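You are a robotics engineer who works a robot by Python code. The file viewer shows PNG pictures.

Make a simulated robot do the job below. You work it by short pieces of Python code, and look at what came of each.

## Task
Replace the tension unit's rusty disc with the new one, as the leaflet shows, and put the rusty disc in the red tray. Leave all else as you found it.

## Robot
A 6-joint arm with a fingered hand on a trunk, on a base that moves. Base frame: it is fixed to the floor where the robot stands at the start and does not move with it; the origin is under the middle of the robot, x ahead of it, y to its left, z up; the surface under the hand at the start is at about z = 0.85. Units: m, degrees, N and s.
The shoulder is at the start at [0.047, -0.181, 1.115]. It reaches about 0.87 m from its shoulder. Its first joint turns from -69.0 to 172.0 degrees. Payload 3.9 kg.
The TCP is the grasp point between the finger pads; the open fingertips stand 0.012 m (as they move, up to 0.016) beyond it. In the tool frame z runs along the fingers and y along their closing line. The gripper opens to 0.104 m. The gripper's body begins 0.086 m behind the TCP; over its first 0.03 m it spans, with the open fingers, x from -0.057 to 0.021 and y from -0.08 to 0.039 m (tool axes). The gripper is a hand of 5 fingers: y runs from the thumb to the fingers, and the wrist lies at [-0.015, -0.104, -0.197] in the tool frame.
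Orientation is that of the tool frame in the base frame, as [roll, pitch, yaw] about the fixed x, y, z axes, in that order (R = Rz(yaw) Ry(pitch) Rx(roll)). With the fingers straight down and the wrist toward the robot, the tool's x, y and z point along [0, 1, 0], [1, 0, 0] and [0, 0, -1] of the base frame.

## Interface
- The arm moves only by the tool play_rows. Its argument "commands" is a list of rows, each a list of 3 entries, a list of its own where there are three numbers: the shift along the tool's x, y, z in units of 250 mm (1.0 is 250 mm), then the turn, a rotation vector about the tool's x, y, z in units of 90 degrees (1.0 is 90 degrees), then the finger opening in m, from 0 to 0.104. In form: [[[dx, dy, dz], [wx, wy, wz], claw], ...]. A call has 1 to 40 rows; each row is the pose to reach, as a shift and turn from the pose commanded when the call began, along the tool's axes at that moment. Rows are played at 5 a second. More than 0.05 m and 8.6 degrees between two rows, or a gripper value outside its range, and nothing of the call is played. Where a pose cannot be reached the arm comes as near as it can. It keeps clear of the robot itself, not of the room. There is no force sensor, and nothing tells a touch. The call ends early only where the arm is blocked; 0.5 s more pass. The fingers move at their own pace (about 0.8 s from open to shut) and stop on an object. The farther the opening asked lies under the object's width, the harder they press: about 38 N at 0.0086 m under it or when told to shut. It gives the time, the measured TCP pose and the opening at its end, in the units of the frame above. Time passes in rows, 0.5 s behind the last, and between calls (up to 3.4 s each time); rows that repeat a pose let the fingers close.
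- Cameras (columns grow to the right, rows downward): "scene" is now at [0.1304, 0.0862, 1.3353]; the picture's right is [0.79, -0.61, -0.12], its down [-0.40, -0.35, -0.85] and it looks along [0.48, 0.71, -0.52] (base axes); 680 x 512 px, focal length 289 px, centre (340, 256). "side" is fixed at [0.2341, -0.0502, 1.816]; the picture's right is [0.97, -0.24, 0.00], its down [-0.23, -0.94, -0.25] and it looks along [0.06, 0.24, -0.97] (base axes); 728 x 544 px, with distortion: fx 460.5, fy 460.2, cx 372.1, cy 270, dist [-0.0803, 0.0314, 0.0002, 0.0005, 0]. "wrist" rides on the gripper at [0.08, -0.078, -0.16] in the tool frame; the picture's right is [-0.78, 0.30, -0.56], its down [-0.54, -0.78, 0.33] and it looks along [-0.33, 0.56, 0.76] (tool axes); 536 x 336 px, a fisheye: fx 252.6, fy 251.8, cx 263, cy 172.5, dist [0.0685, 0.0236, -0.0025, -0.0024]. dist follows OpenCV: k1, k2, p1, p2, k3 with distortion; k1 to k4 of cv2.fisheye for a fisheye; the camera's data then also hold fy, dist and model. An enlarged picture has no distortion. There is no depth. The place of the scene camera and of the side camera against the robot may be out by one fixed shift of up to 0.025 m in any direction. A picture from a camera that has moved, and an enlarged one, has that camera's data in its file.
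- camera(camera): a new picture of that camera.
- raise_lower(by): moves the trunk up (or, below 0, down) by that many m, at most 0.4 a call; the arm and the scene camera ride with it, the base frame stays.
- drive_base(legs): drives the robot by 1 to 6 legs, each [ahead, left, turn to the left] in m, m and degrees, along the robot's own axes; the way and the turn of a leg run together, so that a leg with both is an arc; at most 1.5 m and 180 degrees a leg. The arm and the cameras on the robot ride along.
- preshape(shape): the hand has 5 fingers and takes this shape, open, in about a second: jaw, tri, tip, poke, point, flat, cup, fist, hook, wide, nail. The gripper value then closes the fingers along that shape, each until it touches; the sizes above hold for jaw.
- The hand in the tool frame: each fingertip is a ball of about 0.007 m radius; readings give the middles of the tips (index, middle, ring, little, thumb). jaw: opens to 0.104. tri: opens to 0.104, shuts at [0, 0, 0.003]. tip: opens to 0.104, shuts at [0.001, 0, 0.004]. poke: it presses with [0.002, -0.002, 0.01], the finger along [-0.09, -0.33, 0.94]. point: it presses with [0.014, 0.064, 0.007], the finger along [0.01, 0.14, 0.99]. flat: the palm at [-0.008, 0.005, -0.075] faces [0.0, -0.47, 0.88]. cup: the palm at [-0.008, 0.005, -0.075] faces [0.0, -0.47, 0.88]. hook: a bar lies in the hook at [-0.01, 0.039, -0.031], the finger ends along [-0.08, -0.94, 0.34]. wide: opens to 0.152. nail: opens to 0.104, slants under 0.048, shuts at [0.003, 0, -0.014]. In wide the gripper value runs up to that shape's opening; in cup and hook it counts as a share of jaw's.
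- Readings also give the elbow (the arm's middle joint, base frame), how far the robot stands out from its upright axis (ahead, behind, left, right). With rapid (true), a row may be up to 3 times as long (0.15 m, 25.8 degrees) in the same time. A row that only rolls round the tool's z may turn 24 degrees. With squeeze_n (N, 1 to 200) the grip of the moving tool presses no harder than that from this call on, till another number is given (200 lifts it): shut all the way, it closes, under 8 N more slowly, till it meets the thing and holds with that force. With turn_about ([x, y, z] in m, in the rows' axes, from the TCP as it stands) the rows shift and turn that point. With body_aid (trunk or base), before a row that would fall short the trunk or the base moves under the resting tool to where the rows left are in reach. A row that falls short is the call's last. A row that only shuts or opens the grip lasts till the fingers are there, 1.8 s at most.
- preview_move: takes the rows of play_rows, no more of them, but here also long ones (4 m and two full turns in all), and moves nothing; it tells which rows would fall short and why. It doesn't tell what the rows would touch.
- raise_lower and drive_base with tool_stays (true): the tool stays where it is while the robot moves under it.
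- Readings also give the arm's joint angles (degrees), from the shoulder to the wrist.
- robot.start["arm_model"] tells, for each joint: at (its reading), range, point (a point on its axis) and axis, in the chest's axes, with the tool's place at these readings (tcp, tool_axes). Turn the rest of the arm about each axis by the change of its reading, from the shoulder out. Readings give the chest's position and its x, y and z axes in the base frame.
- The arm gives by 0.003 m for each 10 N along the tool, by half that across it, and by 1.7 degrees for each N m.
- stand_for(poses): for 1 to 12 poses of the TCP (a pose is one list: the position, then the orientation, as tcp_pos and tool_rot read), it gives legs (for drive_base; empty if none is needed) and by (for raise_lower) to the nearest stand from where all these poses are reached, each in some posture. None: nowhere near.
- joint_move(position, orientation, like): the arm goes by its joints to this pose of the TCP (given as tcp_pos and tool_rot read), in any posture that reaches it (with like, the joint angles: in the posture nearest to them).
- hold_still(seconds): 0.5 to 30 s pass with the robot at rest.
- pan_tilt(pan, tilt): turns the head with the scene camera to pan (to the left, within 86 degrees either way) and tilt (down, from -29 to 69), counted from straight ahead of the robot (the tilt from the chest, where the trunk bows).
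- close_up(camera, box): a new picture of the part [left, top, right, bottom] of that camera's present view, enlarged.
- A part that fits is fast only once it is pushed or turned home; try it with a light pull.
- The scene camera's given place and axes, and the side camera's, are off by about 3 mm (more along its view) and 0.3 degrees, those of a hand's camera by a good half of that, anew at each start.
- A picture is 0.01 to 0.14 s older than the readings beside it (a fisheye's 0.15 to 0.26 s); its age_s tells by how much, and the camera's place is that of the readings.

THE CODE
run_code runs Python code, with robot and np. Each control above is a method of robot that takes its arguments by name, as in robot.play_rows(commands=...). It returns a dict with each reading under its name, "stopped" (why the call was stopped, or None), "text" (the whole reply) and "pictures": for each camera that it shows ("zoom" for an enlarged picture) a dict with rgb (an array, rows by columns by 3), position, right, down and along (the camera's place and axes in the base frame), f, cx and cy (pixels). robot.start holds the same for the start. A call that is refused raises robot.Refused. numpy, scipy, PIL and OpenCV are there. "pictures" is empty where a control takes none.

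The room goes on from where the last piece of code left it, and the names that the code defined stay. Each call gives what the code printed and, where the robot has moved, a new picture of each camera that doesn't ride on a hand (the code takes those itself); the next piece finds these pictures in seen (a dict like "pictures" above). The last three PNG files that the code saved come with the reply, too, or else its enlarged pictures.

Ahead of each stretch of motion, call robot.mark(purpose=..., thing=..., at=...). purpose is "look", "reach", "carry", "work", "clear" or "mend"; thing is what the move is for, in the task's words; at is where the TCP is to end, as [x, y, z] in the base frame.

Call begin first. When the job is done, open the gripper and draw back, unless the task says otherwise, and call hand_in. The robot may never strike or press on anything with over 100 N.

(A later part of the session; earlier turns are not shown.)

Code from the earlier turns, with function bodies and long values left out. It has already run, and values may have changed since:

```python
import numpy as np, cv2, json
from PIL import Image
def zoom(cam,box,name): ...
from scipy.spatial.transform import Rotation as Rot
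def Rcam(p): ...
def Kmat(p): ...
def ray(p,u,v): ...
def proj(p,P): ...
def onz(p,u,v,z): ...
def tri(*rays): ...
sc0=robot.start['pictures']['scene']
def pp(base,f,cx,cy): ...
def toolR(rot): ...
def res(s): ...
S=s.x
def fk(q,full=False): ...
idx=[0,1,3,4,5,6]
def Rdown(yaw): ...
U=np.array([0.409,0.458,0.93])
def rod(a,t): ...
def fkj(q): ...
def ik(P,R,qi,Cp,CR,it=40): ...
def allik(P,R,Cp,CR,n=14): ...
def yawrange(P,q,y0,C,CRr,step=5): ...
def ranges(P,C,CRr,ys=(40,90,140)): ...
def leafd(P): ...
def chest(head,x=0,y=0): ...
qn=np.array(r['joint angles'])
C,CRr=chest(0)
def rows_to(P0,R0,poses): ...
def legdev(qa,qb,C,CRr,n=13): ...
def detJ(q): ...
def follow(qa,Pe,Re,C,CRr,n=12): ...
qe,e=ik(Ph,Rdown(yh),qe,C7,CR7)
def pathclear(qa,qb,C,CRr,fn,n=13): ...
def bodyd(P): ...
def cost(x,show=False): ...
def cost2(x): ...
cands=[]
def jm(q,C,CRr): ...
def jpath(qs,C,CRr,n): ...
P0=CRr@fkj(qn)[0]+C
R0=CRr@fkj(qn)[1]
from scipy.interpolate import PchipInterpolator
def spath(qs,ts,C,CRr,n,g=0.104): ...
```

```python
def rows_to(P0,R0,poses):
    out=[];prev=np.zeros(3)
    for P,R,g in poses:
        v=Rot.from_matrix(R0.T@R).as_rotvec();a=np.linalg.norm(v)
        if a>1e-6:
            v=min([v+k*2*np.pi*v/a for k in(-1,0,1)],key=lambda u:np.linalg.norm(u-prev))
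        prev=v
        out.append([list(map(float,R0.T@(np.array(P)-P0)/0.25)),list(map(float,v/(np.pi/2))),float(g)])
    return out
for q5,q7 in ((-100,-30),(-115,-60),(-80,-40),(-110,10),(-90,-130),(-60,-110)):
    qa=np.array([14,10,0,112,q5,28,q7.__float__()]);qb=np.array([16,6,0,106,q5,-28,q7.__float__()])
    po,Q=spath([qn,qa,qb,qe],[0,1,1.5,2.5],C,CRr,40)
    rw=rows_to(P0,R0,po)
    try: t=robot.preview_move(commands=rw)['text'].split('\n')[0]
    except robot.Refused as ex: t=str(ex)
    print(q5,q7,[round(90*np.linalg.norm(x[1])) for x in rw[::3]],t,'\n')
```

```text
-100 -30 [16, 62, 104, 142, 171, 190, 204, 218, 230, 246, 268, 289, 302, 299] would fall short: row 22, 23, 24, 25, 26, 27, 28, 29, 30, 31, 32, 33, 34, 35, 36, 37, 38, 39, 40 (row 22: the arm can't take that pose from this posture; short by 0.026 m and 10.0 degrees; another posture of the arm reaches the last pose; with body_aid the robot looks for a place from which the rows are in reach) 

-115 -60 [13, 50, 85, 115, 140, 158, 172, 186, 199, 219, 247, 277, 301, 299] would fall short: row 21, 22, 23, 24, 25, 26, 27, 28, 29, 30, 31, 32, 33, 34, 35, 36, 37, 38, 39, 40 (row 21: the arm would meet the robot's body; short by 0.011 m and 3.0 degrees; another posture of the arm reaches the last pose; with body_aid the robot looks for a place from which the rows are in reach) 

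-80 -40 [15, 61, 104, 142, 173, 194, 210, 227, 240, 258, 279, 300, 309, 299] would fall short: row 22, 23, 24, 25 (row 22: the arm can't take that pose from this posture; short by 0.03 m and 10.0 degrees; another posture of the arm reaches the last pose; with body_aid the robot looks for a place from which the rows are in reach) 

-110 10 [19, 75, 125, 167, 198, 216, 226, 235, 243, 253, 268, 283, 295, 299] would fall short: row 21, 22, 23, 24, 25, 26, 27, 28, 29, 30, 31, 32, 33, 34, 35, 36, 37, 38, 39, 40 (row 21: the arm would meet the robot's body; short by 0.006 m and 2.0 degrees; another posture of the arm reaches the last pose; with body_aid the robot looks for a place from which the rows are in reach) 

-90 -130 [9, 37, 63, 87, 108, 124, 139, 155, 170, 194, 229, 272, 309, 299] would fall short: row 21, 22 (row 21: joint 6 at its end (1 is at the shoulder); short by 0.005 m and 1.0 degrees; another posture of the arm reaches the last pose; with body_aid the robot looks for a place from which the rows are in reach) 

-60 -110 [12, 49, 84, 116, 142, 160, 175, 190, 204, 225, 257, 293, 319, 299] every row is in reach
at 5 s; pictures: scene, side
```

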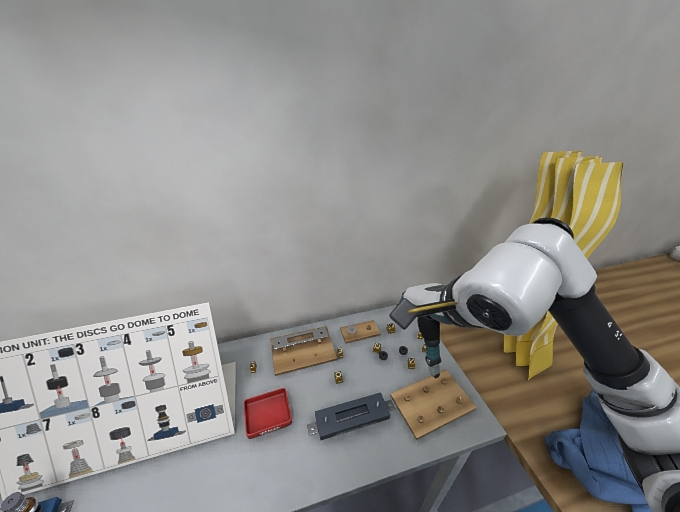

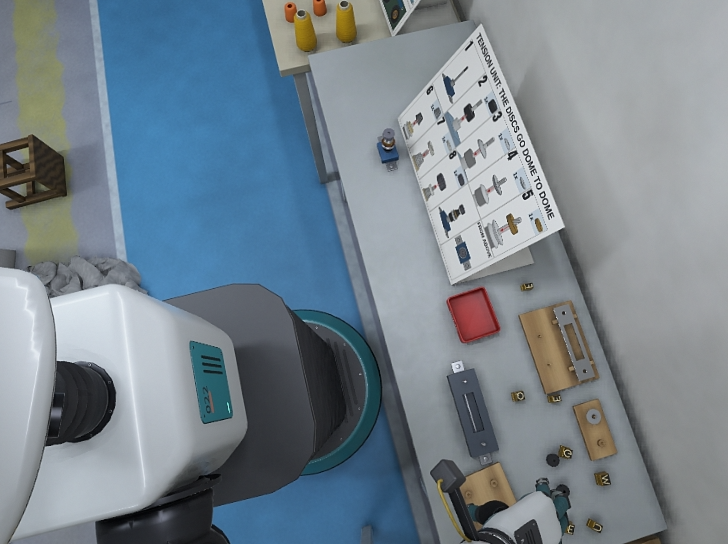

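```python
def yawtab(P,C,CRr,y0,ys):
    q,e=ik(P,Rdown(y0),[20,15,0,100,10,-85,10.],C,CRr);out={}
    for seq in (sorted([y for y in ys if y>=y0]),sorted([y for y in ys if y<y0],reverse=True)):
        qq=q.copy()
        for y in seq:
            qq,e=ik(P,Rdown(y),qq,C,CRr)
            if e>1e-3: break
            out[y]=qq[idx].round(0).astype(int).tolist()
    return dict(sorted(out.items()))
for (x,y,h) in ((-0.10,0.28,54),(-0.12,0.3,50),(-0.12,0.3,56),(-0.15,0.36,48),(-0.1,0.36,48)):
    Cx,CRx=chest(h,x,y);print(x,y,h,yawtab(U,Cx,CRx,h+90,range(25,246,20)))
```

```text
-0.1 0.28 54 {45: [21, -4, 85, -43, -109, 87], 65: [15, -4, 94, -41, -99, 69], 85: [10, -2, 102, -33, -91, 52], 105: [6, 3, 109, -20, -85, 36], 125: [3, 11, 113, -2, -82, 21], 145: [1, 20, 115, 17, -78, 8], 165: [2, 29, 113, 37, -75, -9], 185: [6, 34, 108, 55, -78, -29], 205: [13, 34, 100, 65, -88, -50], 225: [20, 31, 91, 68, -101, -69]}
-0.12 0.3 50 {45: [23, -5, 83, -43, -106, 85], 65: [17, -4, 92, -40, -96, 67], 85: [12, -2, 100, -31, -89, 49], 105: [9, 3, 106, -17, -84, 32], 125: [6, 11, 110, 0, -81, 17], 145: [5, 20, 111, 20, -78, 3], 165: [7, 27, 109, 39, -77, -15], 185: [11, 31, 103, 55, -82, -35], 205: [18, 31, 95, 64, -92, -55], 225: [26, 27, 85, 65, -105, -75]}
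-0.12 0.3 56 {45: [19, 2, 88, -37, -110, 88], 65: [13, 3, 97, -34, -101, 71], 85: [8, 6, 105, -26, -93, 55], 105: [3, 13, 111, -12, -86, 41], 125: [-1, 22, 115, 5, -79, 29], 145: [-4, 32, 116, 25, -72, 15], 165: [-4, 41, 113, 45, -67, -4], 185: [1, 45, 108, 63, -70, -27], 205: [8, 43, 100, 73, -82, -50], 225: [17, 39, 91, 75, -97, -70], 245: [26, 33, 81, 70, -113, -89]}
-0.15 0.36 48 {25: [26, 2, 78, -36, -114, 100], 45: [20, 2, 87, -36, -105, 82], 65: [14, 4, 96, -32, -96, 65], 85: [9, 8, 103, -21, -89, 49], 105: [5, 14, 109, -6, -83, 35], 125: [2, 24, 112, 12, -77, 21], 145: [0, 33, 111, 32, -71, 5], 165: [3, 39, 108, 51, -70, -16], 185: [9, 41, 101, 65, -77, -39], 205: [17, 38, 91, 72, -91, -61], 225: [26, 33, 81, 70, -106, -80]}
-0.1 0.36 48 {45: [15, -4, 95, -43, -107, 80], 65: [9, -3, 103, -39, -97, 63], 85: [4, 0, 110, -28, -90, 47], 105: [0, 7, 116, -13, -85, 32], 125: [-3, 17, 120, 6, -80, 20], 145: [-5, 29, 120, 26, -74, 8], 165: [-4, 38, 117, 46, -71, -10], 185: [1, 41, 112, 63, -75, -32], 205: [8, 39, 104, 72, -87, -53], 225: [16, 34, 96, 73, -103, -72]}
at 5 s; pictures: none, as the robot has not moved
```

```python
Pf=np.array([0.45,-0.335,1.09])
ok=False
for yw in (70,90,50):
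    qf,e=ik(Pf,Rdown(yw),[20,15,0,110,0,-100,20.],C,CRr);print(yw,qf.round(0),e)
    try:
        r=robot.joint_move(position=Pf.tolist(),orientation=[180,0,yw],like=[float(x) for x in qf]);print(r['text']);ok=True;break
    except robot.Refused as ex: print('refused',ex)
if not ok:
    qf,e=ik(Pf,Rdown(70),[20,15,0,110,0,-100,20.],C,CRr)
    for q5,q7 in ((-60,-110),(-50,-90),(-45,-70),(-60,-80),(-40,-100)):
        qa=np.array([12,22,0,116,q5,28,float(q7)]);qb=np.array([12,18,0,112,q5,-28,float(q7)])
        po,Q=spath([qn,qa,qb,qf],[0,1,1.5,2.5],C,CRr,40)
        rw=rows_to(P0,R0,po)
        try: t=robot.preview_move(commands=rw)['text'].split('\n')[0]
        except robot.Refused as ex: t=str(ex)
        print(q5,q7,np.array([p[0] for p in po[::5]]).round(2).tolist(),t,'\n')
```

```text
70 [  20.   23.    0.  124.   11. -109.   26.] 1.2368559664442174e-06
time: 12.1
tcp_pos: [0.4498, -0.335, 1.0898]
tool_rot: [179.9, -0.1, 70.2]
grip_width: 0.1038
shape: jaw
fingertips: [[0.0066, 0.0587, 0.0037], [-0.0112, 0.0584, 0.004], [-0.027, 0.0586, 0.0004], [-0.044, 0.0566, -0.0198], [-0.0006, -0.059, 0.0022]]
joint angles: [19.6, 22.4, 0.0, 125.0, 10.3, -108.7, 25.5]
elbow: [0.1417, -0.3064, 1.055]
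trunk travel left (down, up): [-0.435, 0.022]
robot x, y, heading: [0.0003, -0.0011, -0.1]
stands out: [0.521, 0.284, 0.284, 0.404]
chest position: [-0.0274, -0.0027, 1.3313]
chest axes: [[1.0, 0.0, -0.0025], [0.0, 1.0, 0.0027], [0.0025, -0.0027, 1.0]]
head pan, tilt: [-15.0, 34.9]
at 12 s; pictures: scene, side
```

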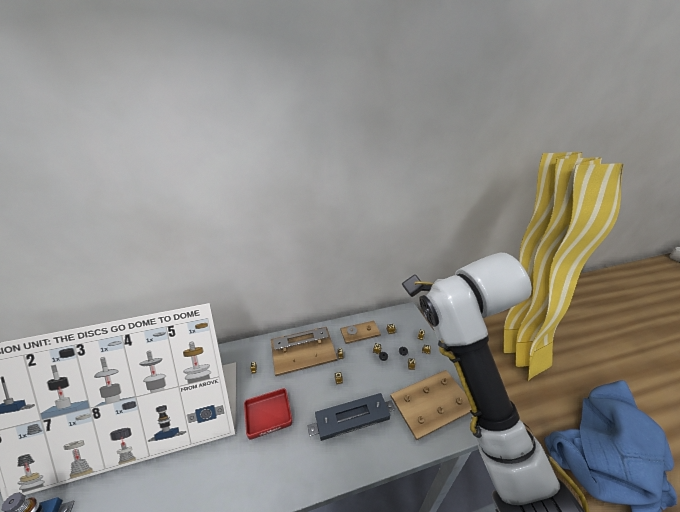

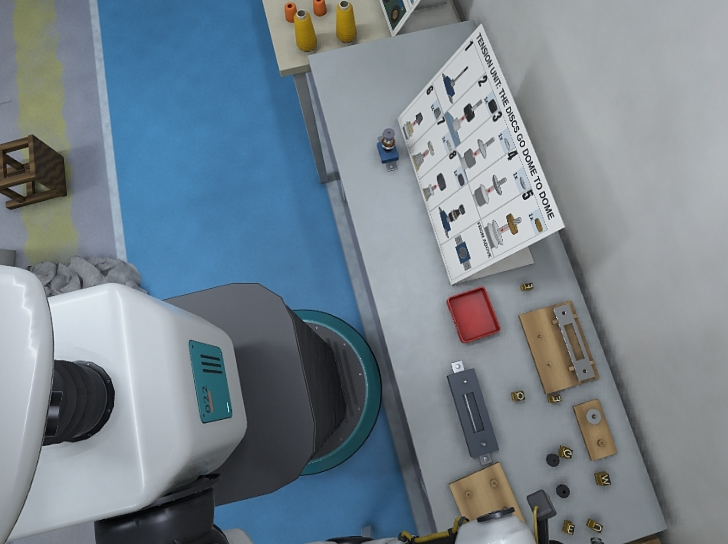

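```python
def clampbox(p,c,h):
    H,W=p['rgb'].shape[:2]
    l=int(round(max(0,min(W-2*h,c[0]-h))));t=int(round(max(0,min(H-2*h,c[1]-h))));return [l,t,l+2*h,t+2*h]
def look(cam,P,h,name=None):
    p=robot.camera(camera=cam)['pictures'][cam]
    Pq=np.array(P)-(S if cam!='wrist' else 0)
    z=robot.close_up(camera=cam,box=clampbox(p,proj(p,Pq),h))['pictures']['zoom']
    z=dict(z)
    if cam!='wrist': z['position']=np.array(z['position'])+S
    if name: Image.fromarray(z['rgb']).save(name)
    return z
wn=look('wrist',[0.663,-0.217,0.871],35,'z1.png');print(proj(wn,[0.663,-0.2176,0.8707]),wn['f'],wn['position'])
r=robot.drive_base(legs=[[-0.14,0.36,0],[0,0,48]]);print(r['text'])
r=robot.pan_tilt(pan=-32,tilt=50)
```

```text
[298.5133 286.8733] 1406.9 [ 0.4048 -0.2339  1.2493]
time: 17.0
tcp_pos: [0.4096, 0.4726, 1.0898]
tool_rot: [179.9, -0.1, 118.5]
grip_width: 0.1038
shape: jaw
fingertips: [[0.0066, 0.0587, 0.0037], [-0.0112, 0.0584, 0.004], [-0.027, 0.0586, 0.0004], [-0.044, 0.0566, -0.0198], [-0.0006, -0.059, 0.0022]]
joint angles: [19.6, 22.5, 0.0, 125.0, 10.3, -108.8, 25.5]
elbow: [0.1833, 0.2605, 1.0561]
trunk travel left (down, up): [-0.435, 0.022]
robot x, y, heading: [-0.1392, 0.3591, 48.1]
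stands out: [0.521, 0.303, 0.294, 0.404]
chest position: [-0.1575, 0.336, 1.3318]
chest axes: [[0.6658, 0.7462, -0.0027], [-0.7462, 0.6658, 0.0027], [0.0038, 0.0002, 1.0]]
head pan, tilt: [-15.0, 34.9]
at 18 s; pictures: scene, side, z1.png
```

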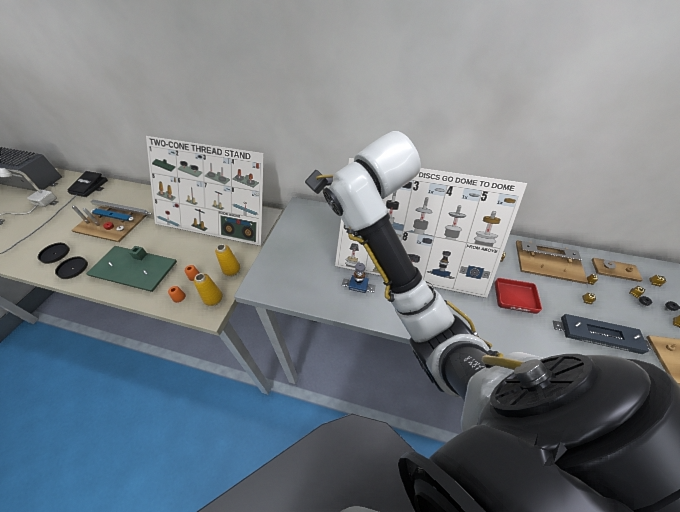

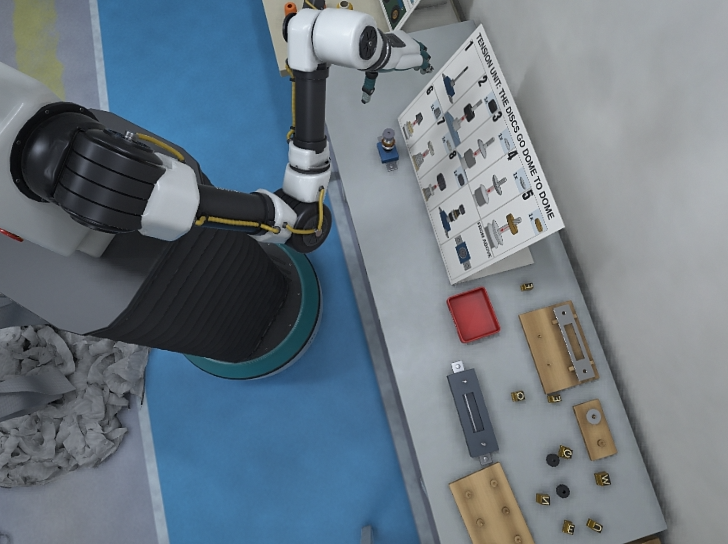

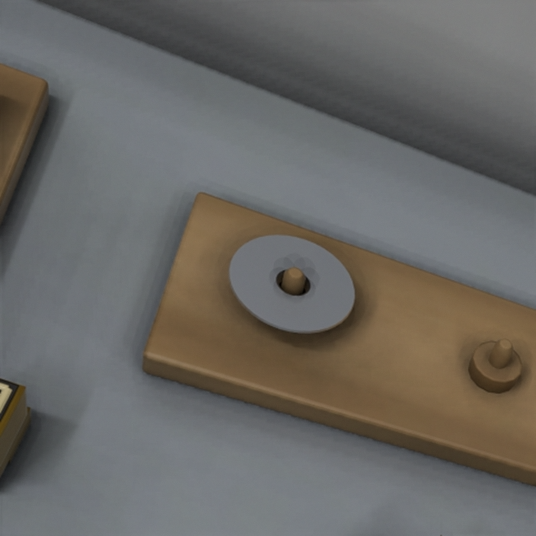

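```python
print(r['text'])
Uc=[0.409,0.458,0.90]
uw=look('wrist',Uc,45,'z1.png');us=look('scene',Uc,28,'z2.png');ud=look('side',Uc,30,'z3.png')
for p in (uw,us,ud): print(proj(p,[0.409,0.458,0.9356]),p['f'],p['position'])
```

```text
time: 18.2
tcp_pos: [0.4096, 0.4721, 1.0906]
tool_rot: [180.0, -0.1, 118.3]
grip_width: 0.1038
shape: jaw
fingertips: [[0.0066, 0.0587, 0.0037], [-0.0112, 0.0584, 0.004], [-0.027, 0.0586, 0.0004], [-0.044, 0.0566, -0.0198], [-0.0006, -0.059, 0.0022]]
joint angles: [19.5, 22.5, 0.0, 125.0, 10.4, -108.8, 25.5]
elbow: [0.1832, 0.2612, 1.0563]
trunk travel left (down, up): [-0.435, 0.022]
robot x, y, heading: [-0.1392, 0.3591, 48.0]
stands out: [0.521, 0.303, 0.294, 0.404]
chest position: [-0.1577, 0.3357, 1.3318]
chest axes: [[0.6667, 0.7453, -0.0025], [-0.7453, 0.6667, 0.0028], [0.0037, 0.0, 1.0]]
head pan, tilt: [-32.1, 50.0]
[337.2978 231.2353] 1269.4 [0.3022 0.5047 1.2498]
[342.6437 182.6483] 2641.4 [-0.0424  0.3758  1.5238]
[370.4711 194.2271] 4077.9 [ 0.2451 -0.0514  1.8206]
at 18 s; pictures: z1.png, z2.png, z3.png
```

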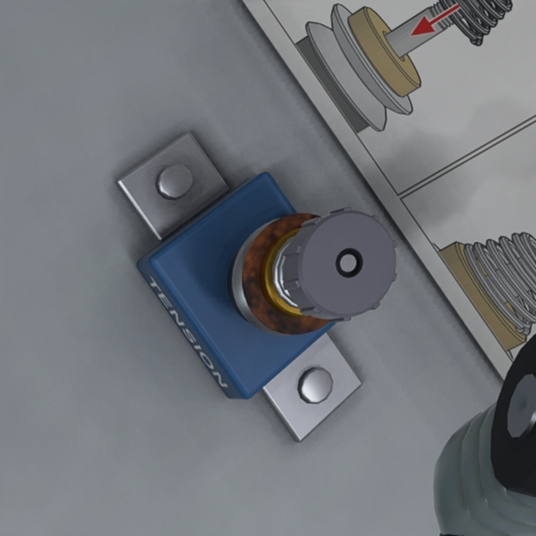

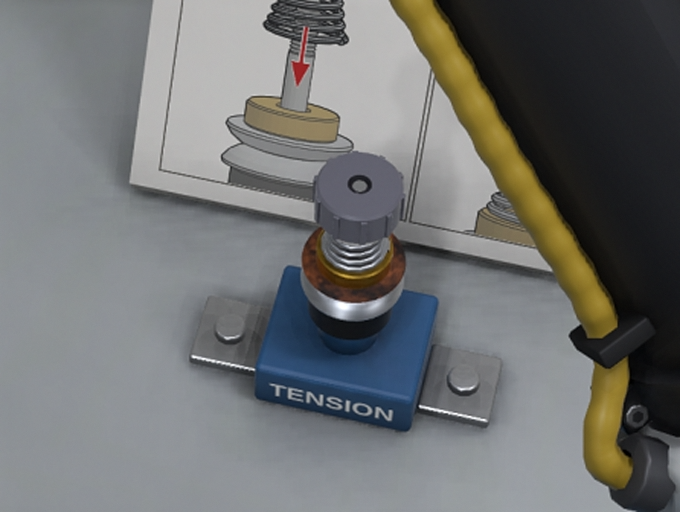

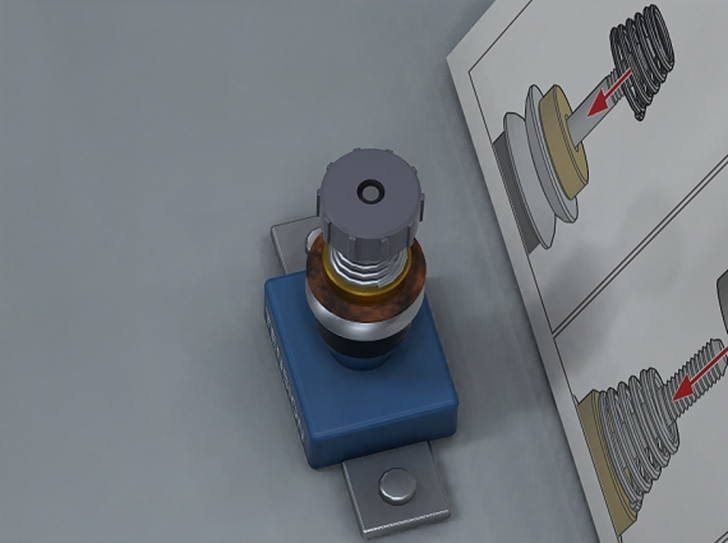

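```python
print(onz(uw,349,263,0.9356),tri(ray(uw,349,263),ray(ud,371,192)),tri(ray(uw,349,263),ray(us,360,185)),tri(ray(us,360,185),ray(ud,371,192)))
ST={}
def sync(r):
    ST['P']=np.array(r['tcp_pos'],float);ST['R']=toolR(r['tool_rot']);ST['g']=r['grip_width'];ST['r']=r
def brief(r):
    print('t',r['time'],'tcp',r['tcp_pos'],'rot',r['tool_rot'],'grip',r['grip_width'],'stop',r['stopped'],'q',r['joint angles'],'\n tips',r['fingertips'])
def yawof(R): return np.degrees(np.arctan2(R[1,0],R[0,0]))
def seg(P1,R1,g1=None,n=None,v=0.035,wd=7.5,ease=True,start=None):
    P0,R0,g0=start if start is not None else (ST['P'],ST['R'],ST['g'])
    P1=np.array(P1,float); g1=g0 if g1 is None else g1
    rv=Rot.from_matrix(R0.T@R1).as_rotvec()
    k=1.25 if ease else 1
    if n is None: n=int(max(1,np.ceil(k*np.linalg.norm(P1-P0)/v),np.ceil(k*np.degrees(np.linalg.norm(rv))/wd)))
    out=[]
    for t in np.linspace(0,1,n+1)[1:]:
        s_=0.5*t+0.5*(3*t*t-2*t**3) if ease else t
        out.append((P0+s_*(P1-P0),R0@Rot.from_rotvec(rv*s_).as_matrix(),g0+s_*(g1-g0)))
    return out
def play(poses,preview=True,quiet=False,**kw):
    for i in range(0,len(poses),40):
        ch=poses[i:i+40];rw=rows_to(ST['P'],ST['R'],ch)
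        for x in rw: x[2]=float(min(0.104,max(0,x[2])))
        if preview:
            t=robot.preview_move(commands=rw)['text']
            if 'every row is in reach' not in t: print(t);raise RuntimeError('preview')
        r=robot.play_rows(commands=rw,**kw)
        ST['P'],ST['R'],ST['g']=np.array(ch[-1][0],float),ch[-1][1],ch[-1][2];ST['r']=r
        if r['stopped']:
            brief(r);print(r['text']);sync(r);raise RuntimeError('stopped')
    if not quiet: brief(r)
    return r
r=robot.preshape(shape='tri');brief(r);sync(r);ST['g']=0.104
Pn=onz(uw,349,263,0.9356)
r=play(seg([Pn[0],Pn[1],0.975],Rdown(45),0.046))
uw2=look('wrist',[Pn[0],Pn[1],0.92],50,'z1.png');print(proj(uw2,Pn),uw2['f'])
w=robot.camera(camera='wrist')['pictures']['wrist'];Image.fromarray(w['rgb']).resize((1072,672),Image.LANCZOS).save('w.png')
ud2=look('side',[Pn[0],Pn[1],0.94],40,'z3.png')
```

```text
[0.4071 0.4501 0.9356] (array([0.4056, 0.4521, 0.9457]), [0.0018, 0.0018]) (array([0.4044, 0.4518, 0.9428]), [0.0005, 0.0005]) (array([0.4072, 0.4538, 0.9408]), [0.0018, 0.0018])
t 19.1 tcp [0.4096, 0.472, 1.0906] rot [180.0, -0.1, 118.3] grip 0.1025 stop None q [19.5, 22.5, 0.0, 125.1, 10.4, -108.8, 25.5] 
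 tips [[0.0082, 0.0581, 0.0026], [-0.009, 0.0586, 0.0042], [-0.0248, -0.0067, -0.0524], [-0.036, -0.0085, -0.0553], [-0.0006, -0.059, 0.0022]]
t 22.2 tcp [0.4074, 0.4501, 0.9742] rot [179.8, 0.0, 45.1] grip 0.0442 stop None q [20.3, 2.1, 0.0, 95.4, -38.5, -112.0, 76.3] 
 tips [[0.0078, 0.0286, 0.0043], [-0.0092, 0.0304, 0.0044], [-0.0254, -0.0075, -0.0544], [-0.0357, -0.0078, -0.0614], [-0.0002, -0.0301, 0.0021]]
[318.3402 238.8534] 1241.5
at 22 s; pictures: scene, side, z1.png, w.png, z3.png
```

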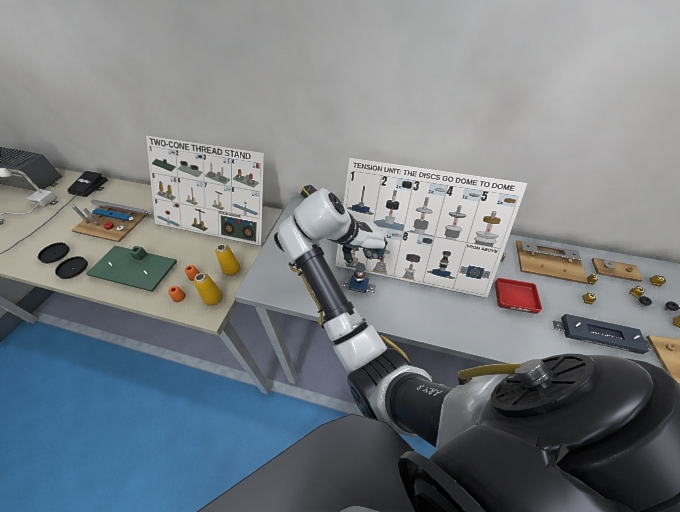

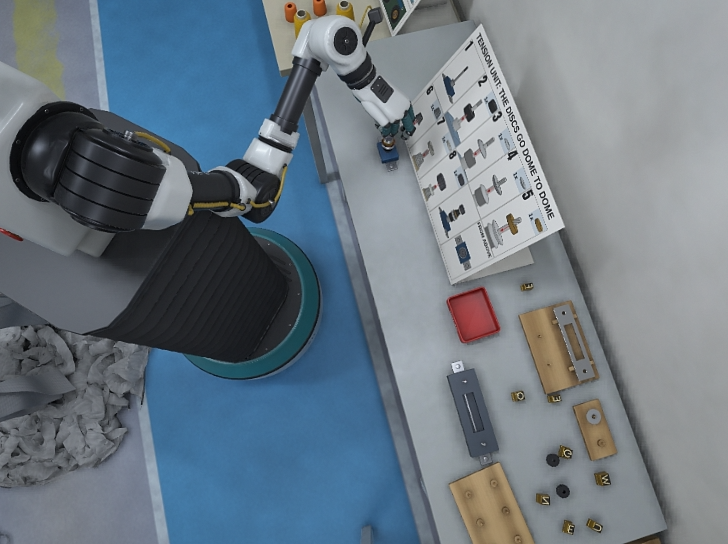

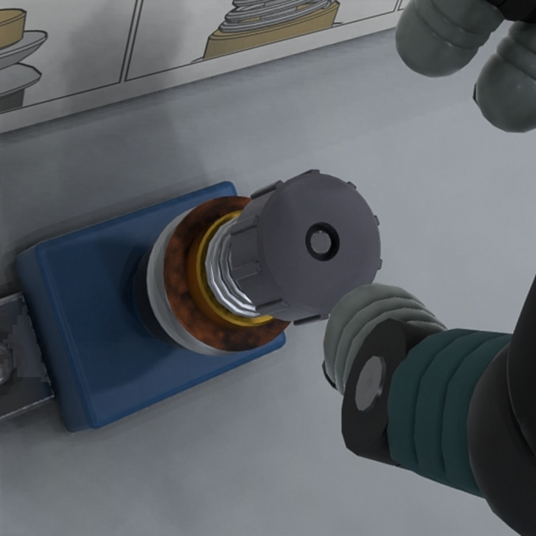

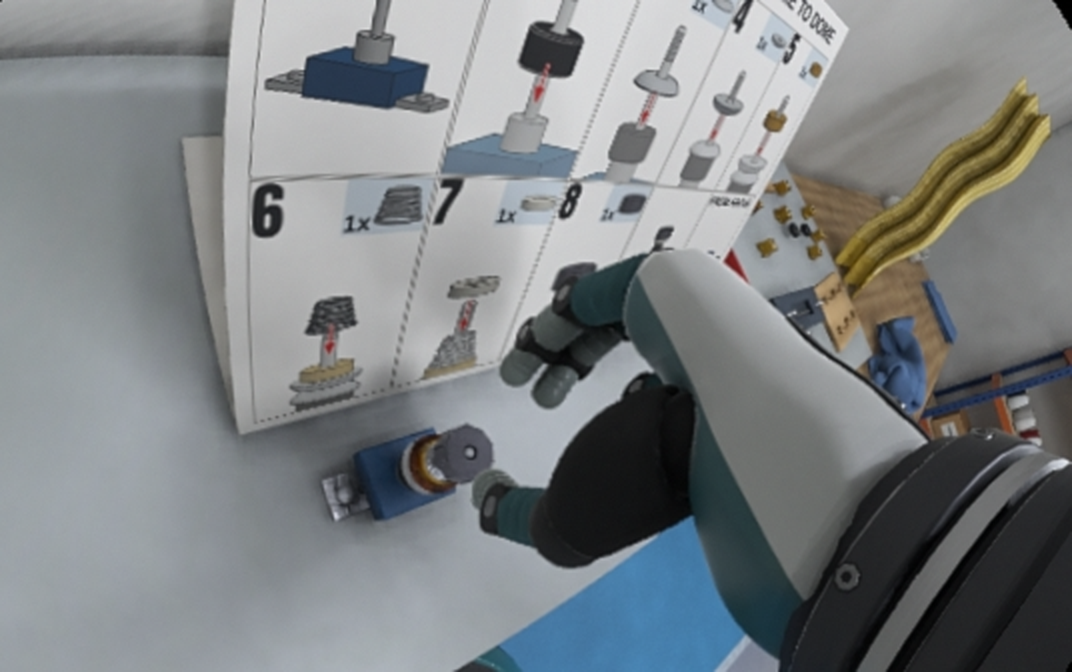

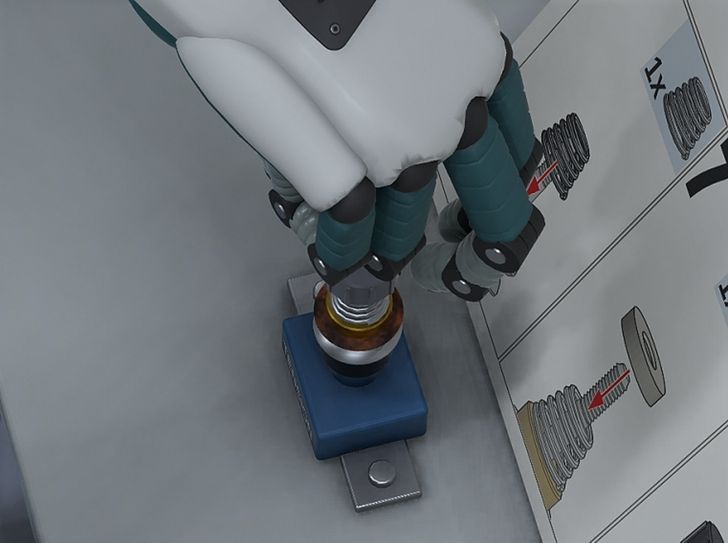

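```python
print(tri(ray(uw,349,263),ray(uw2,322.5,242)))
from PIL import ImageDraw
def circ(c,r,n=72,R=None):
    t=np.linspace(0,2*np.pi,n);o=np.c_[r*np.cos(t),r*np.sin(t),0*t]
    return np.array(c)+(o if R is None else o@R.T)
def overlay(p,curves,name,sc=2,crop=None):
    im=Image.fromarray(p['rgb']);im=im.resize((im.width*sc,im.height*sc),Image.BICUBIC);d=ImageDraw.Draw(im)
    cols=['red','lime','cyan','yellow','magenta','orange','white']
    for i,c in enumerate(curves):
        uv=(np.atleast_2d(proj(p,c))+0.5)*sc-0.5
        for u,v in uv: d.ellipse([u-1,v-1,u+1,v+1],fill=cols[i%7])
    if crop: im=im.crop([c*sc for c in crop])
    im.save(name)
def sphere(p,c,r):
    d=np.array(c)-p['position'];d/=np.linalg.norm(d);a=np.cross(d,[0,0,1.]);a/=np.linalg.norm(a);b=np.cross(d,a)
    return circ(c,r,40,np.c_[a,b,d])
def tipsW(r): return np.array(r['fingertips'])@toolR(r['tool_rot']).T+r['tcp_pos']
Pn=tri(ray(uw,349,263),ray(uw2,322.5,242))[0]
T=tipsW(r)
x,y,z=Pn
overlay(uw2,[circ(Pn,0.012),circ([x,y,z-0.012],0.012),circ([x,y,z-0.030],0.011),circ([x,y,z-0.035],0.015),sphere(uw2,T[0],0.007),sphere(uw2,T[1],0.007),sphere(uw2,T[4],0.007)],'z1.png')
a=pp(sc0,2465.3,169.3,-332.8)
Pa=np.array([0.398,0.4595,0.931]);x,y,z=Pa
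zz=robot.start['pictures']['scene']
for nm,uv in dict(nuttop=(294,107),nutbotfront=(298,175),brassTopFront=(305,232),brassBotFront=(305,243),rustFront=(307,261),lowerFront=(310,285),spacerBot=(314,316)).items():
    pass
def zfront(p,uv,c,r):
    # height at which the ray meets the near side of a cylinder of radius r about c
    o,d=ray(p,*uv);oo=o[:2]-c[:2];A=d[:2]@d[:2];B=2*oo@d[:2];Cc=oo@oo-r*r
    t=(-B-np.sqrt(B*B-4*A*Cc))/(2*A);return (o+t*d)[2]
dist=np.dot(Pa-a['position'],Rcam(a)[:,2]);print('mm/px',dist/a['f']*1000)
for nm,uv,rr in (('nut top',(297,138),.012),('nut bot',(298,175),.012),('brass top',(305,232),.011),('brass bot',(305,243),.011),('rust',(307,261),.015),('lower',(310,285),.015),('spacer bot',(314,316),.012)):
    print(nm,zfront(a,uv,Pa,rr)-Pa[2])
```

```text
(array([0.4064, 0.4505, 0.9374]), [0.0001, 0.0001])
mm/px 0.24407425465585134
nut top 0.0003573752749792547
nut bot -0.011460175749051338
brass top -0.0313223939264049
brass bot -0.03501196442016585
rust -0.03717188920247416
lower -0.04539309164076033
spacer bot -0.05929905066367813
at 22 s; pictures: z1.png
```

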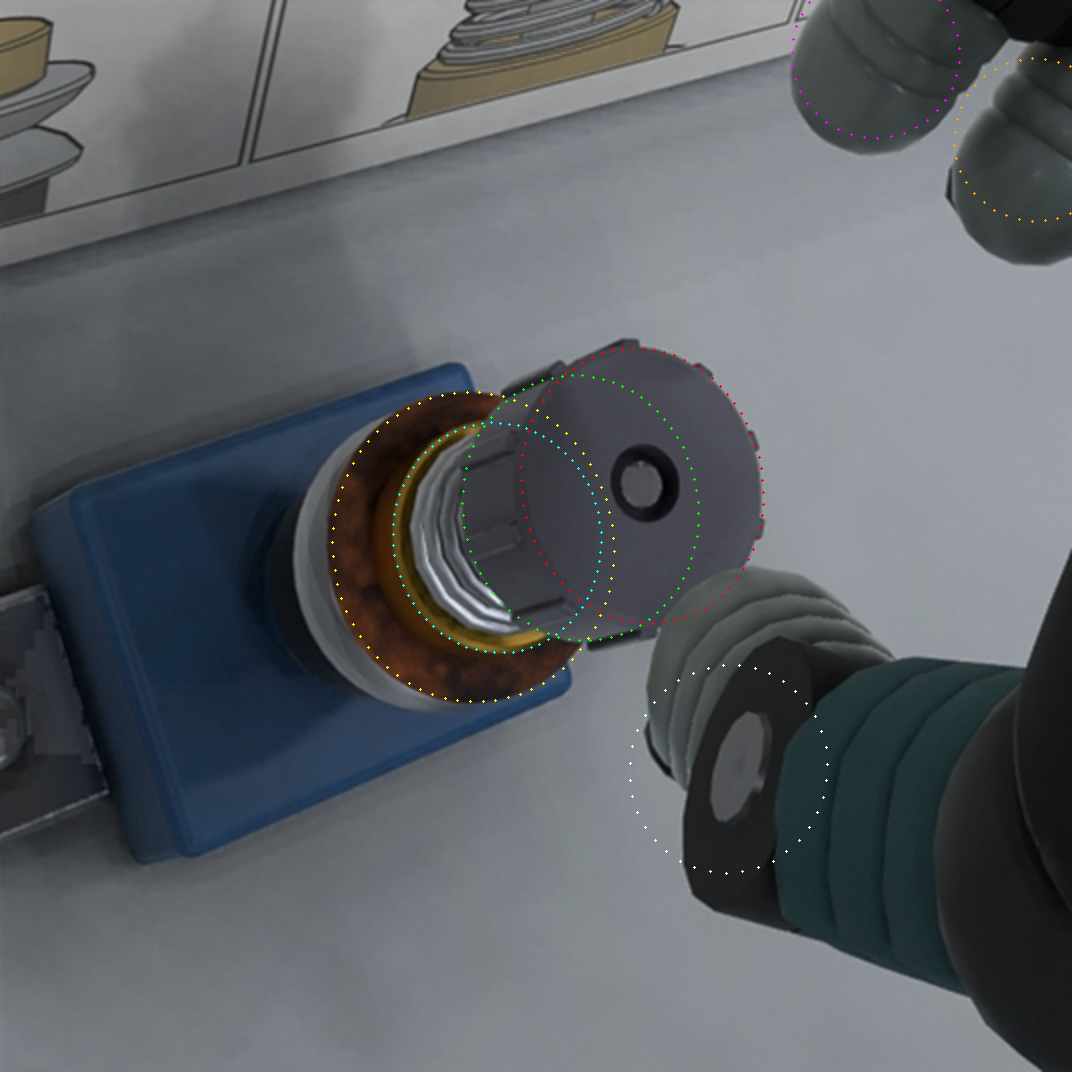

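```python
rr=robot.camera(camera='wrist');print(rr['text'])
rr=robot.close_up(camera='wrist',box=[220,150,330,280]);z_=rr['pictures']['zoom']
print(rr.keys())
T=tipsW(rr if 'fingertips' in rr else r)
overlay(z_,[sphere(z_,T[0],0.007),sphere(z_,T[1],0.007),sphere(z_,T[4],0.007)],'z1.png')
sz=look('scene',[0.4064,0.4505,0.97],35,'z2.png')
```

```text
taken
dict_keys(['stopped', 'text', '3.87 times; it has an f, cx and cy of its own', 'pictures'])
at 22 s; pictures: z1.png, z2.png
```

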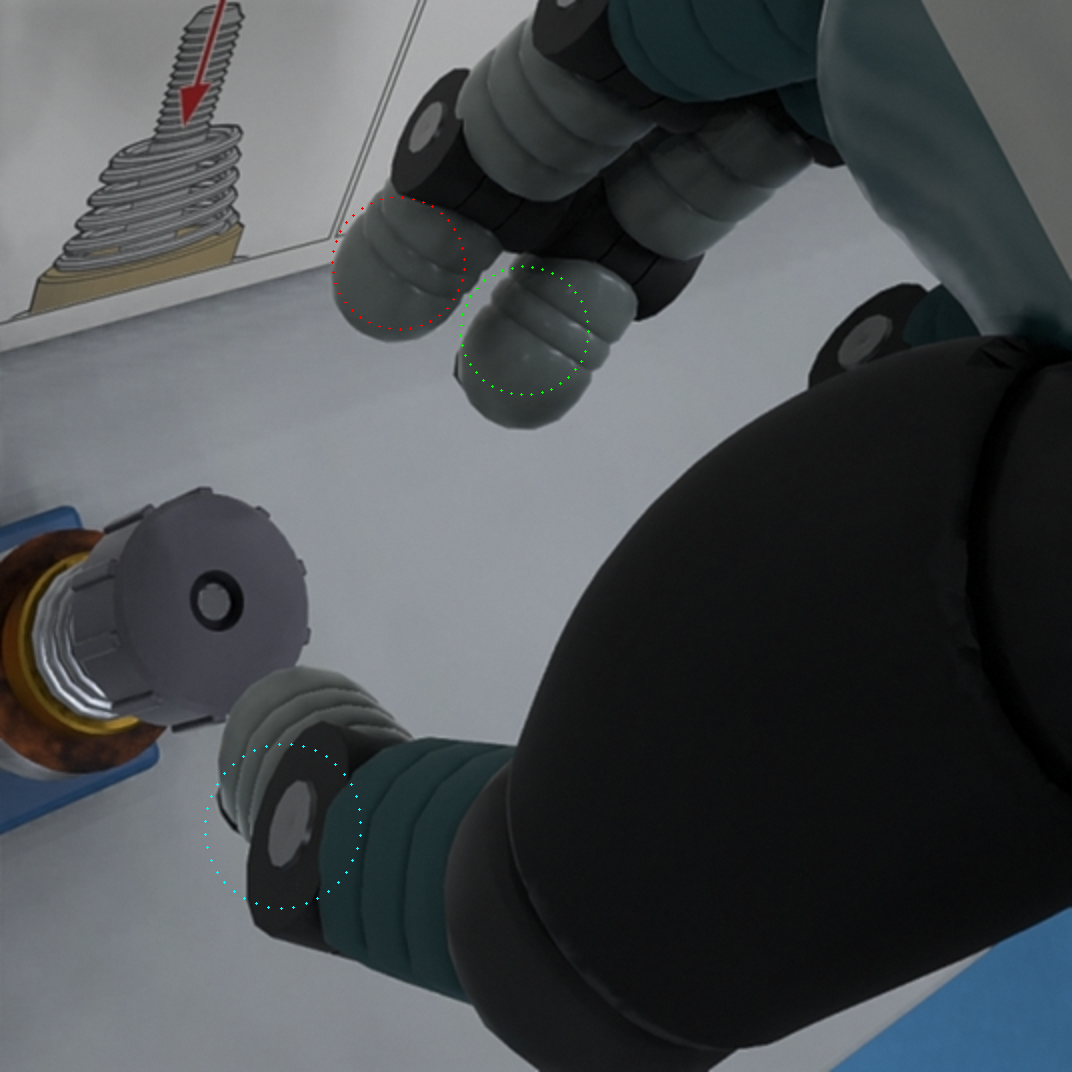

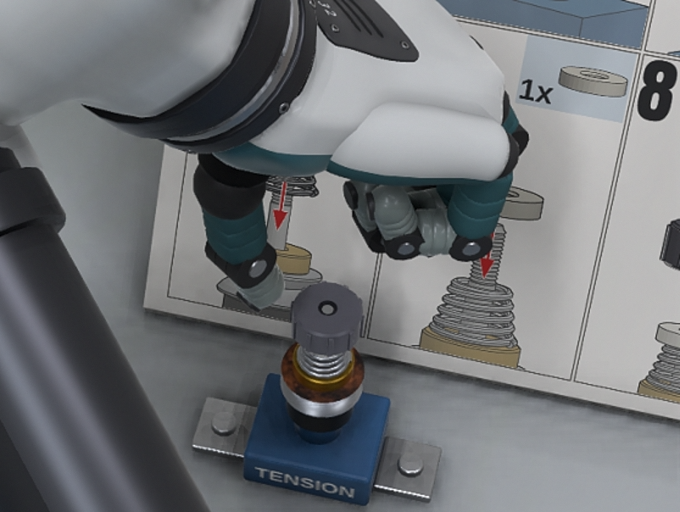

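```python
pv=robot.preview_move(commands=[[[0,0,0],[0,0,0],0.046]]);print(pv['text']);print(tipsW(r))
T=tipsW(r)
o=np.array([0.4064,0.4505,0.9374])
for nm,p_,uv in (('z2.png',sz,(328,309)),):
    q=dict(p_);d=np.array(uv)-proj(q,o);q['cx']+=d[0];q['cy']+=d[1];print(d)
    overlay(q,[sphere(q,T[0],0.007),sphere(q,T[1],0.007),sphere(q,T[4],0.007)],nm,crop=(150,100,550,400),sc=3)
q=dict(ud2);d=np.array([371,192])-proj(ud,o);d=d*q['f']/ud['f'];q['cx']+=d[0];q['cy']+=d[1];print(d)
overlay(q,[sphere(q,T[0],0.007),sphere(q,T[1],0.007),sphere(q,T[4],0.007)],'z3.png',crop=(230,120,580,380),sc=3)
```

```text
every row is in reach
fingertips at the last pose, as now bent (base frame): [[0.433, 0.436, 0.97], [0.422, 0.423, 0.97], [0.384, 0.438, 1.029], [0.376, 0.431, 1.036], [0.386, 0.472, 0.971]]
[[0.4332 0.4354 0.97  ]
 [0.4225 0.4221 0.9699]
 [0.384  0.4375 1.0286]
 [0.3765 0.4305 1.0356]
 [0.3859 0.4712 0.972 ]]
[-5.5393 -4.925 ]
[  2.1783 -20.5249]
at 22 s; pictures: scene, side, z2.png, z3.png
```

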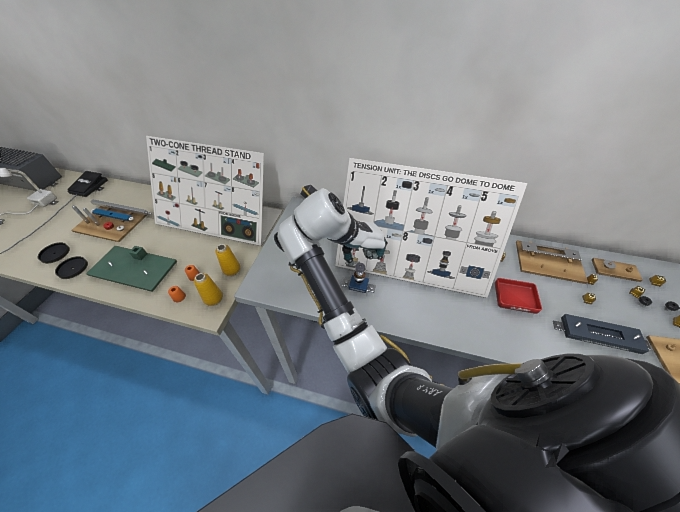

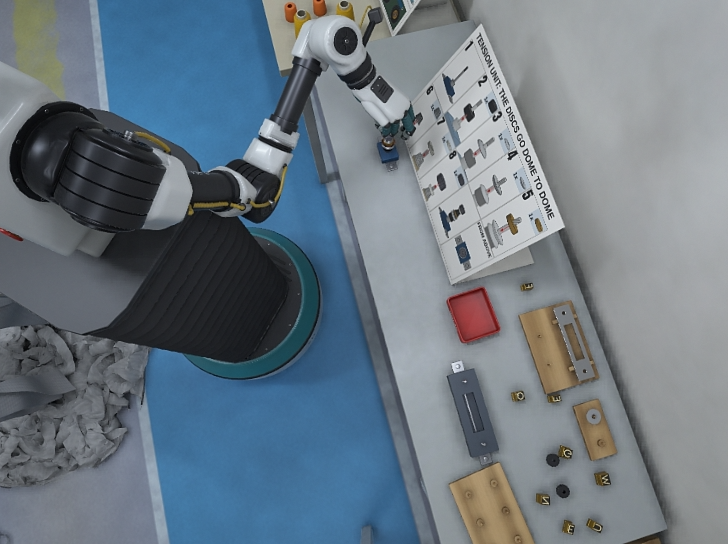

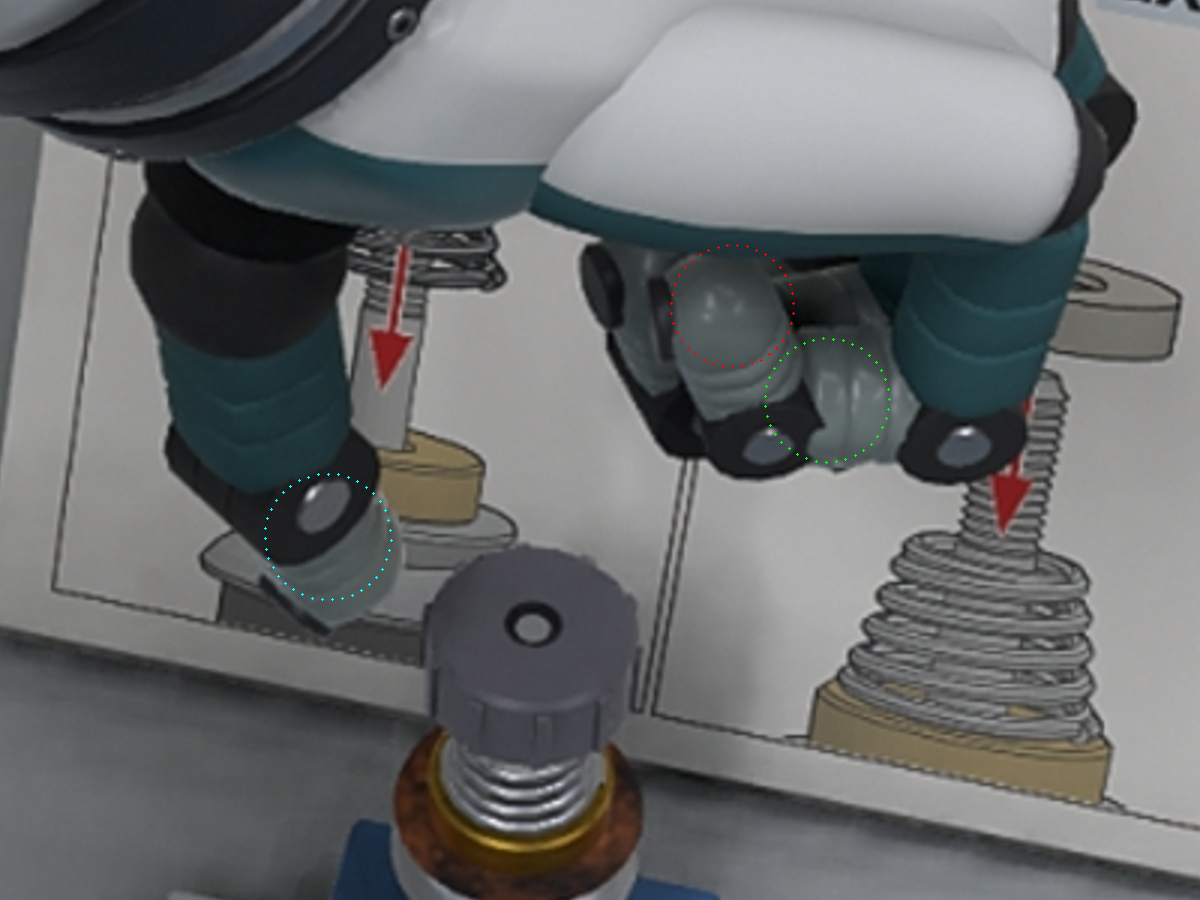

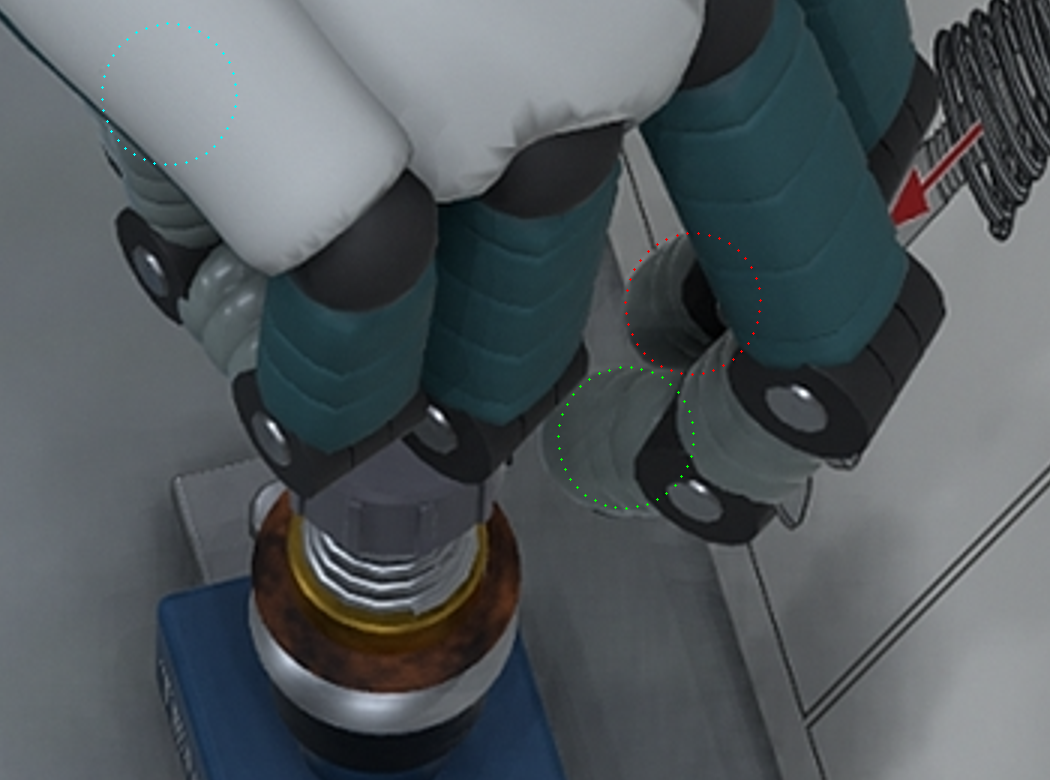

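```python
AX=np.array([0.4064,0.4505])
def at(yaw,z,off=(0,0),xy=None):
    R=Rdown(yaw);xy=AX if xy is None else xy
    return np.array([xy[0],xy[1],z])-R@np.array([off[0],off[1],0]),R
OFF=(-0.0005,0.001)
P,R=at(45,0.935,OFF)
robot.mark(purpose='reach',thing="tension unit's nut",at=P.tolist())
po=seg(P,R,0.046,n=4)
r=play(po+[(P,R,0.046),(P,R,0.0)],squeeze_n=20)
def wlook(name='z1.png',off=(0,0,0.008),h=45):
    r=ST['r'];return look('wrist',np.array(r['tcp_pos'])+toolR(r['tool_rot'])@np.array(off),h,name)
g1=wlook();print(proj(g1,[*AX,0.9374]))
sz=look('scene',[*AX,0.94],30,'z2.png')
```

```text
t 25.3 tcp [0.407, 0.4534, 0.9331] rot [179.9, 0.0, 45.2] grip 0.0177 stop None q [17.7, 1.3, 0.0, 91.2, -37.8, -106.6, 80.7] 
 tips [[0.0087, 0.0164, 0.0038], [-0.0079, 0.0162, 0.0035], [-0.0249, -0.0063, -0.0599], [-0.0358, -0.0069, -0.0671], [-0.0002, -0.0163, 0.003]]
[335.0507 236.5131]
at 25 s; pictures: scene, side, z1.png, z2.png
```

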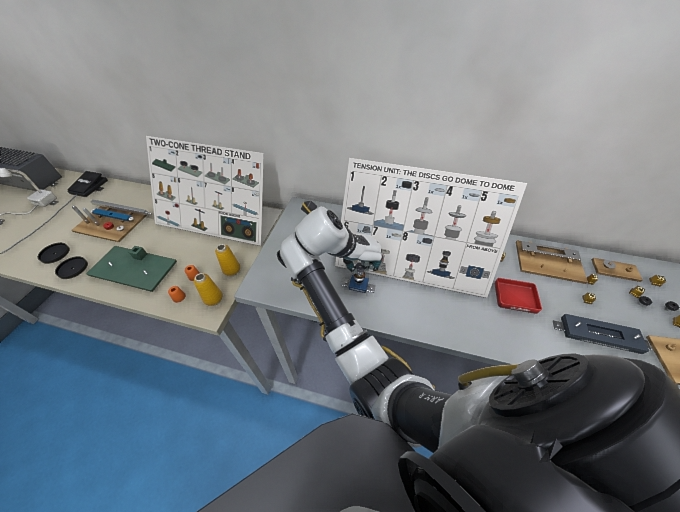

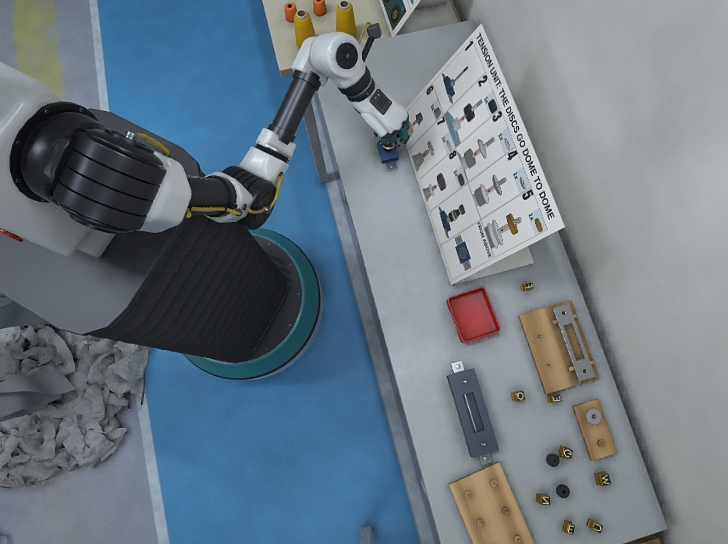

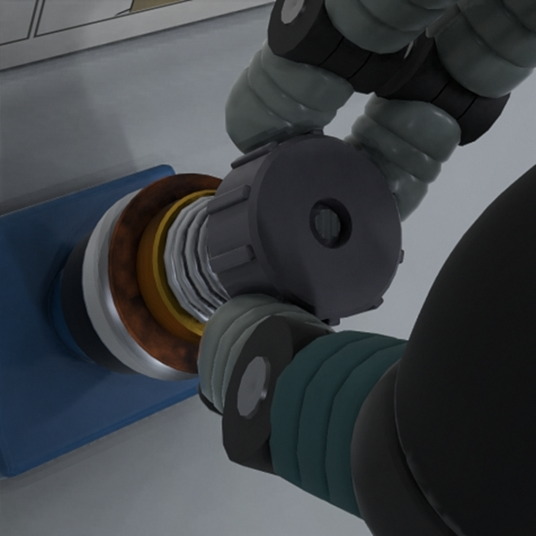

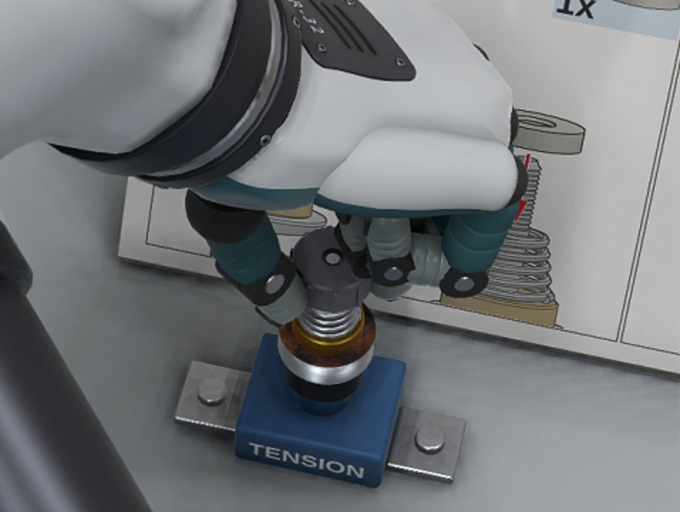

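```python
T=tipsW(r);x,y=AX;z=0.9374
overlay(g1,[circ([x,y,z],0.012),circ([x,y,z-0.012],0.012),circ([x,y,z-0.030],0.011),circ([x,y,z-0.0355],0.015),sphere(g1,T[0],0.007),sphere(g1,T[1],0.007),sphere(g1,T[4],0.007)],'z1.png')
print(g1['position'],toolR(r['tool_rot']).T@(g1['position']-r['tcp_pos']),ST['P'])
print('corner',tri(ray(uw,262,174),ray(uw2,230,183)),proj(g1,tri(ray(uw,262,174),ray(uw2,230,183))[0]))
print(robot.preview_move(commands=[[[0,0,0],[0,0,0],0.0]])['text'],T)
```

```text
[0.4077 0.5645 1.0928] [ 0.0793 -0.0775 -0.1598] [0.406  0.4516 0.935 ]
corner (array([0.4104, 0.4746, 0.9434]), [0.0122, 0.0122]) [199.3556 250.8793]
every row is in reach
fingertips at the last pose, as now bent (base frame): [[0.424, 0.448, 0.93], [0.411, 0.435, 0.93], [0.383, 0.44, 0.994], [0.376, 0.432, 1.001], [0.395, 0.464, 0.931]] [[0.4248 0.448  0.9293]
 [0.4129 0.4364 0.9296]
 [0.3849 0.4402 0.993 ]
 [0.3768 0.4329 1.0002]
 [0.3953 0.4647 0.9301]]
at 25 s; pictures: scene, side, z1.png
```

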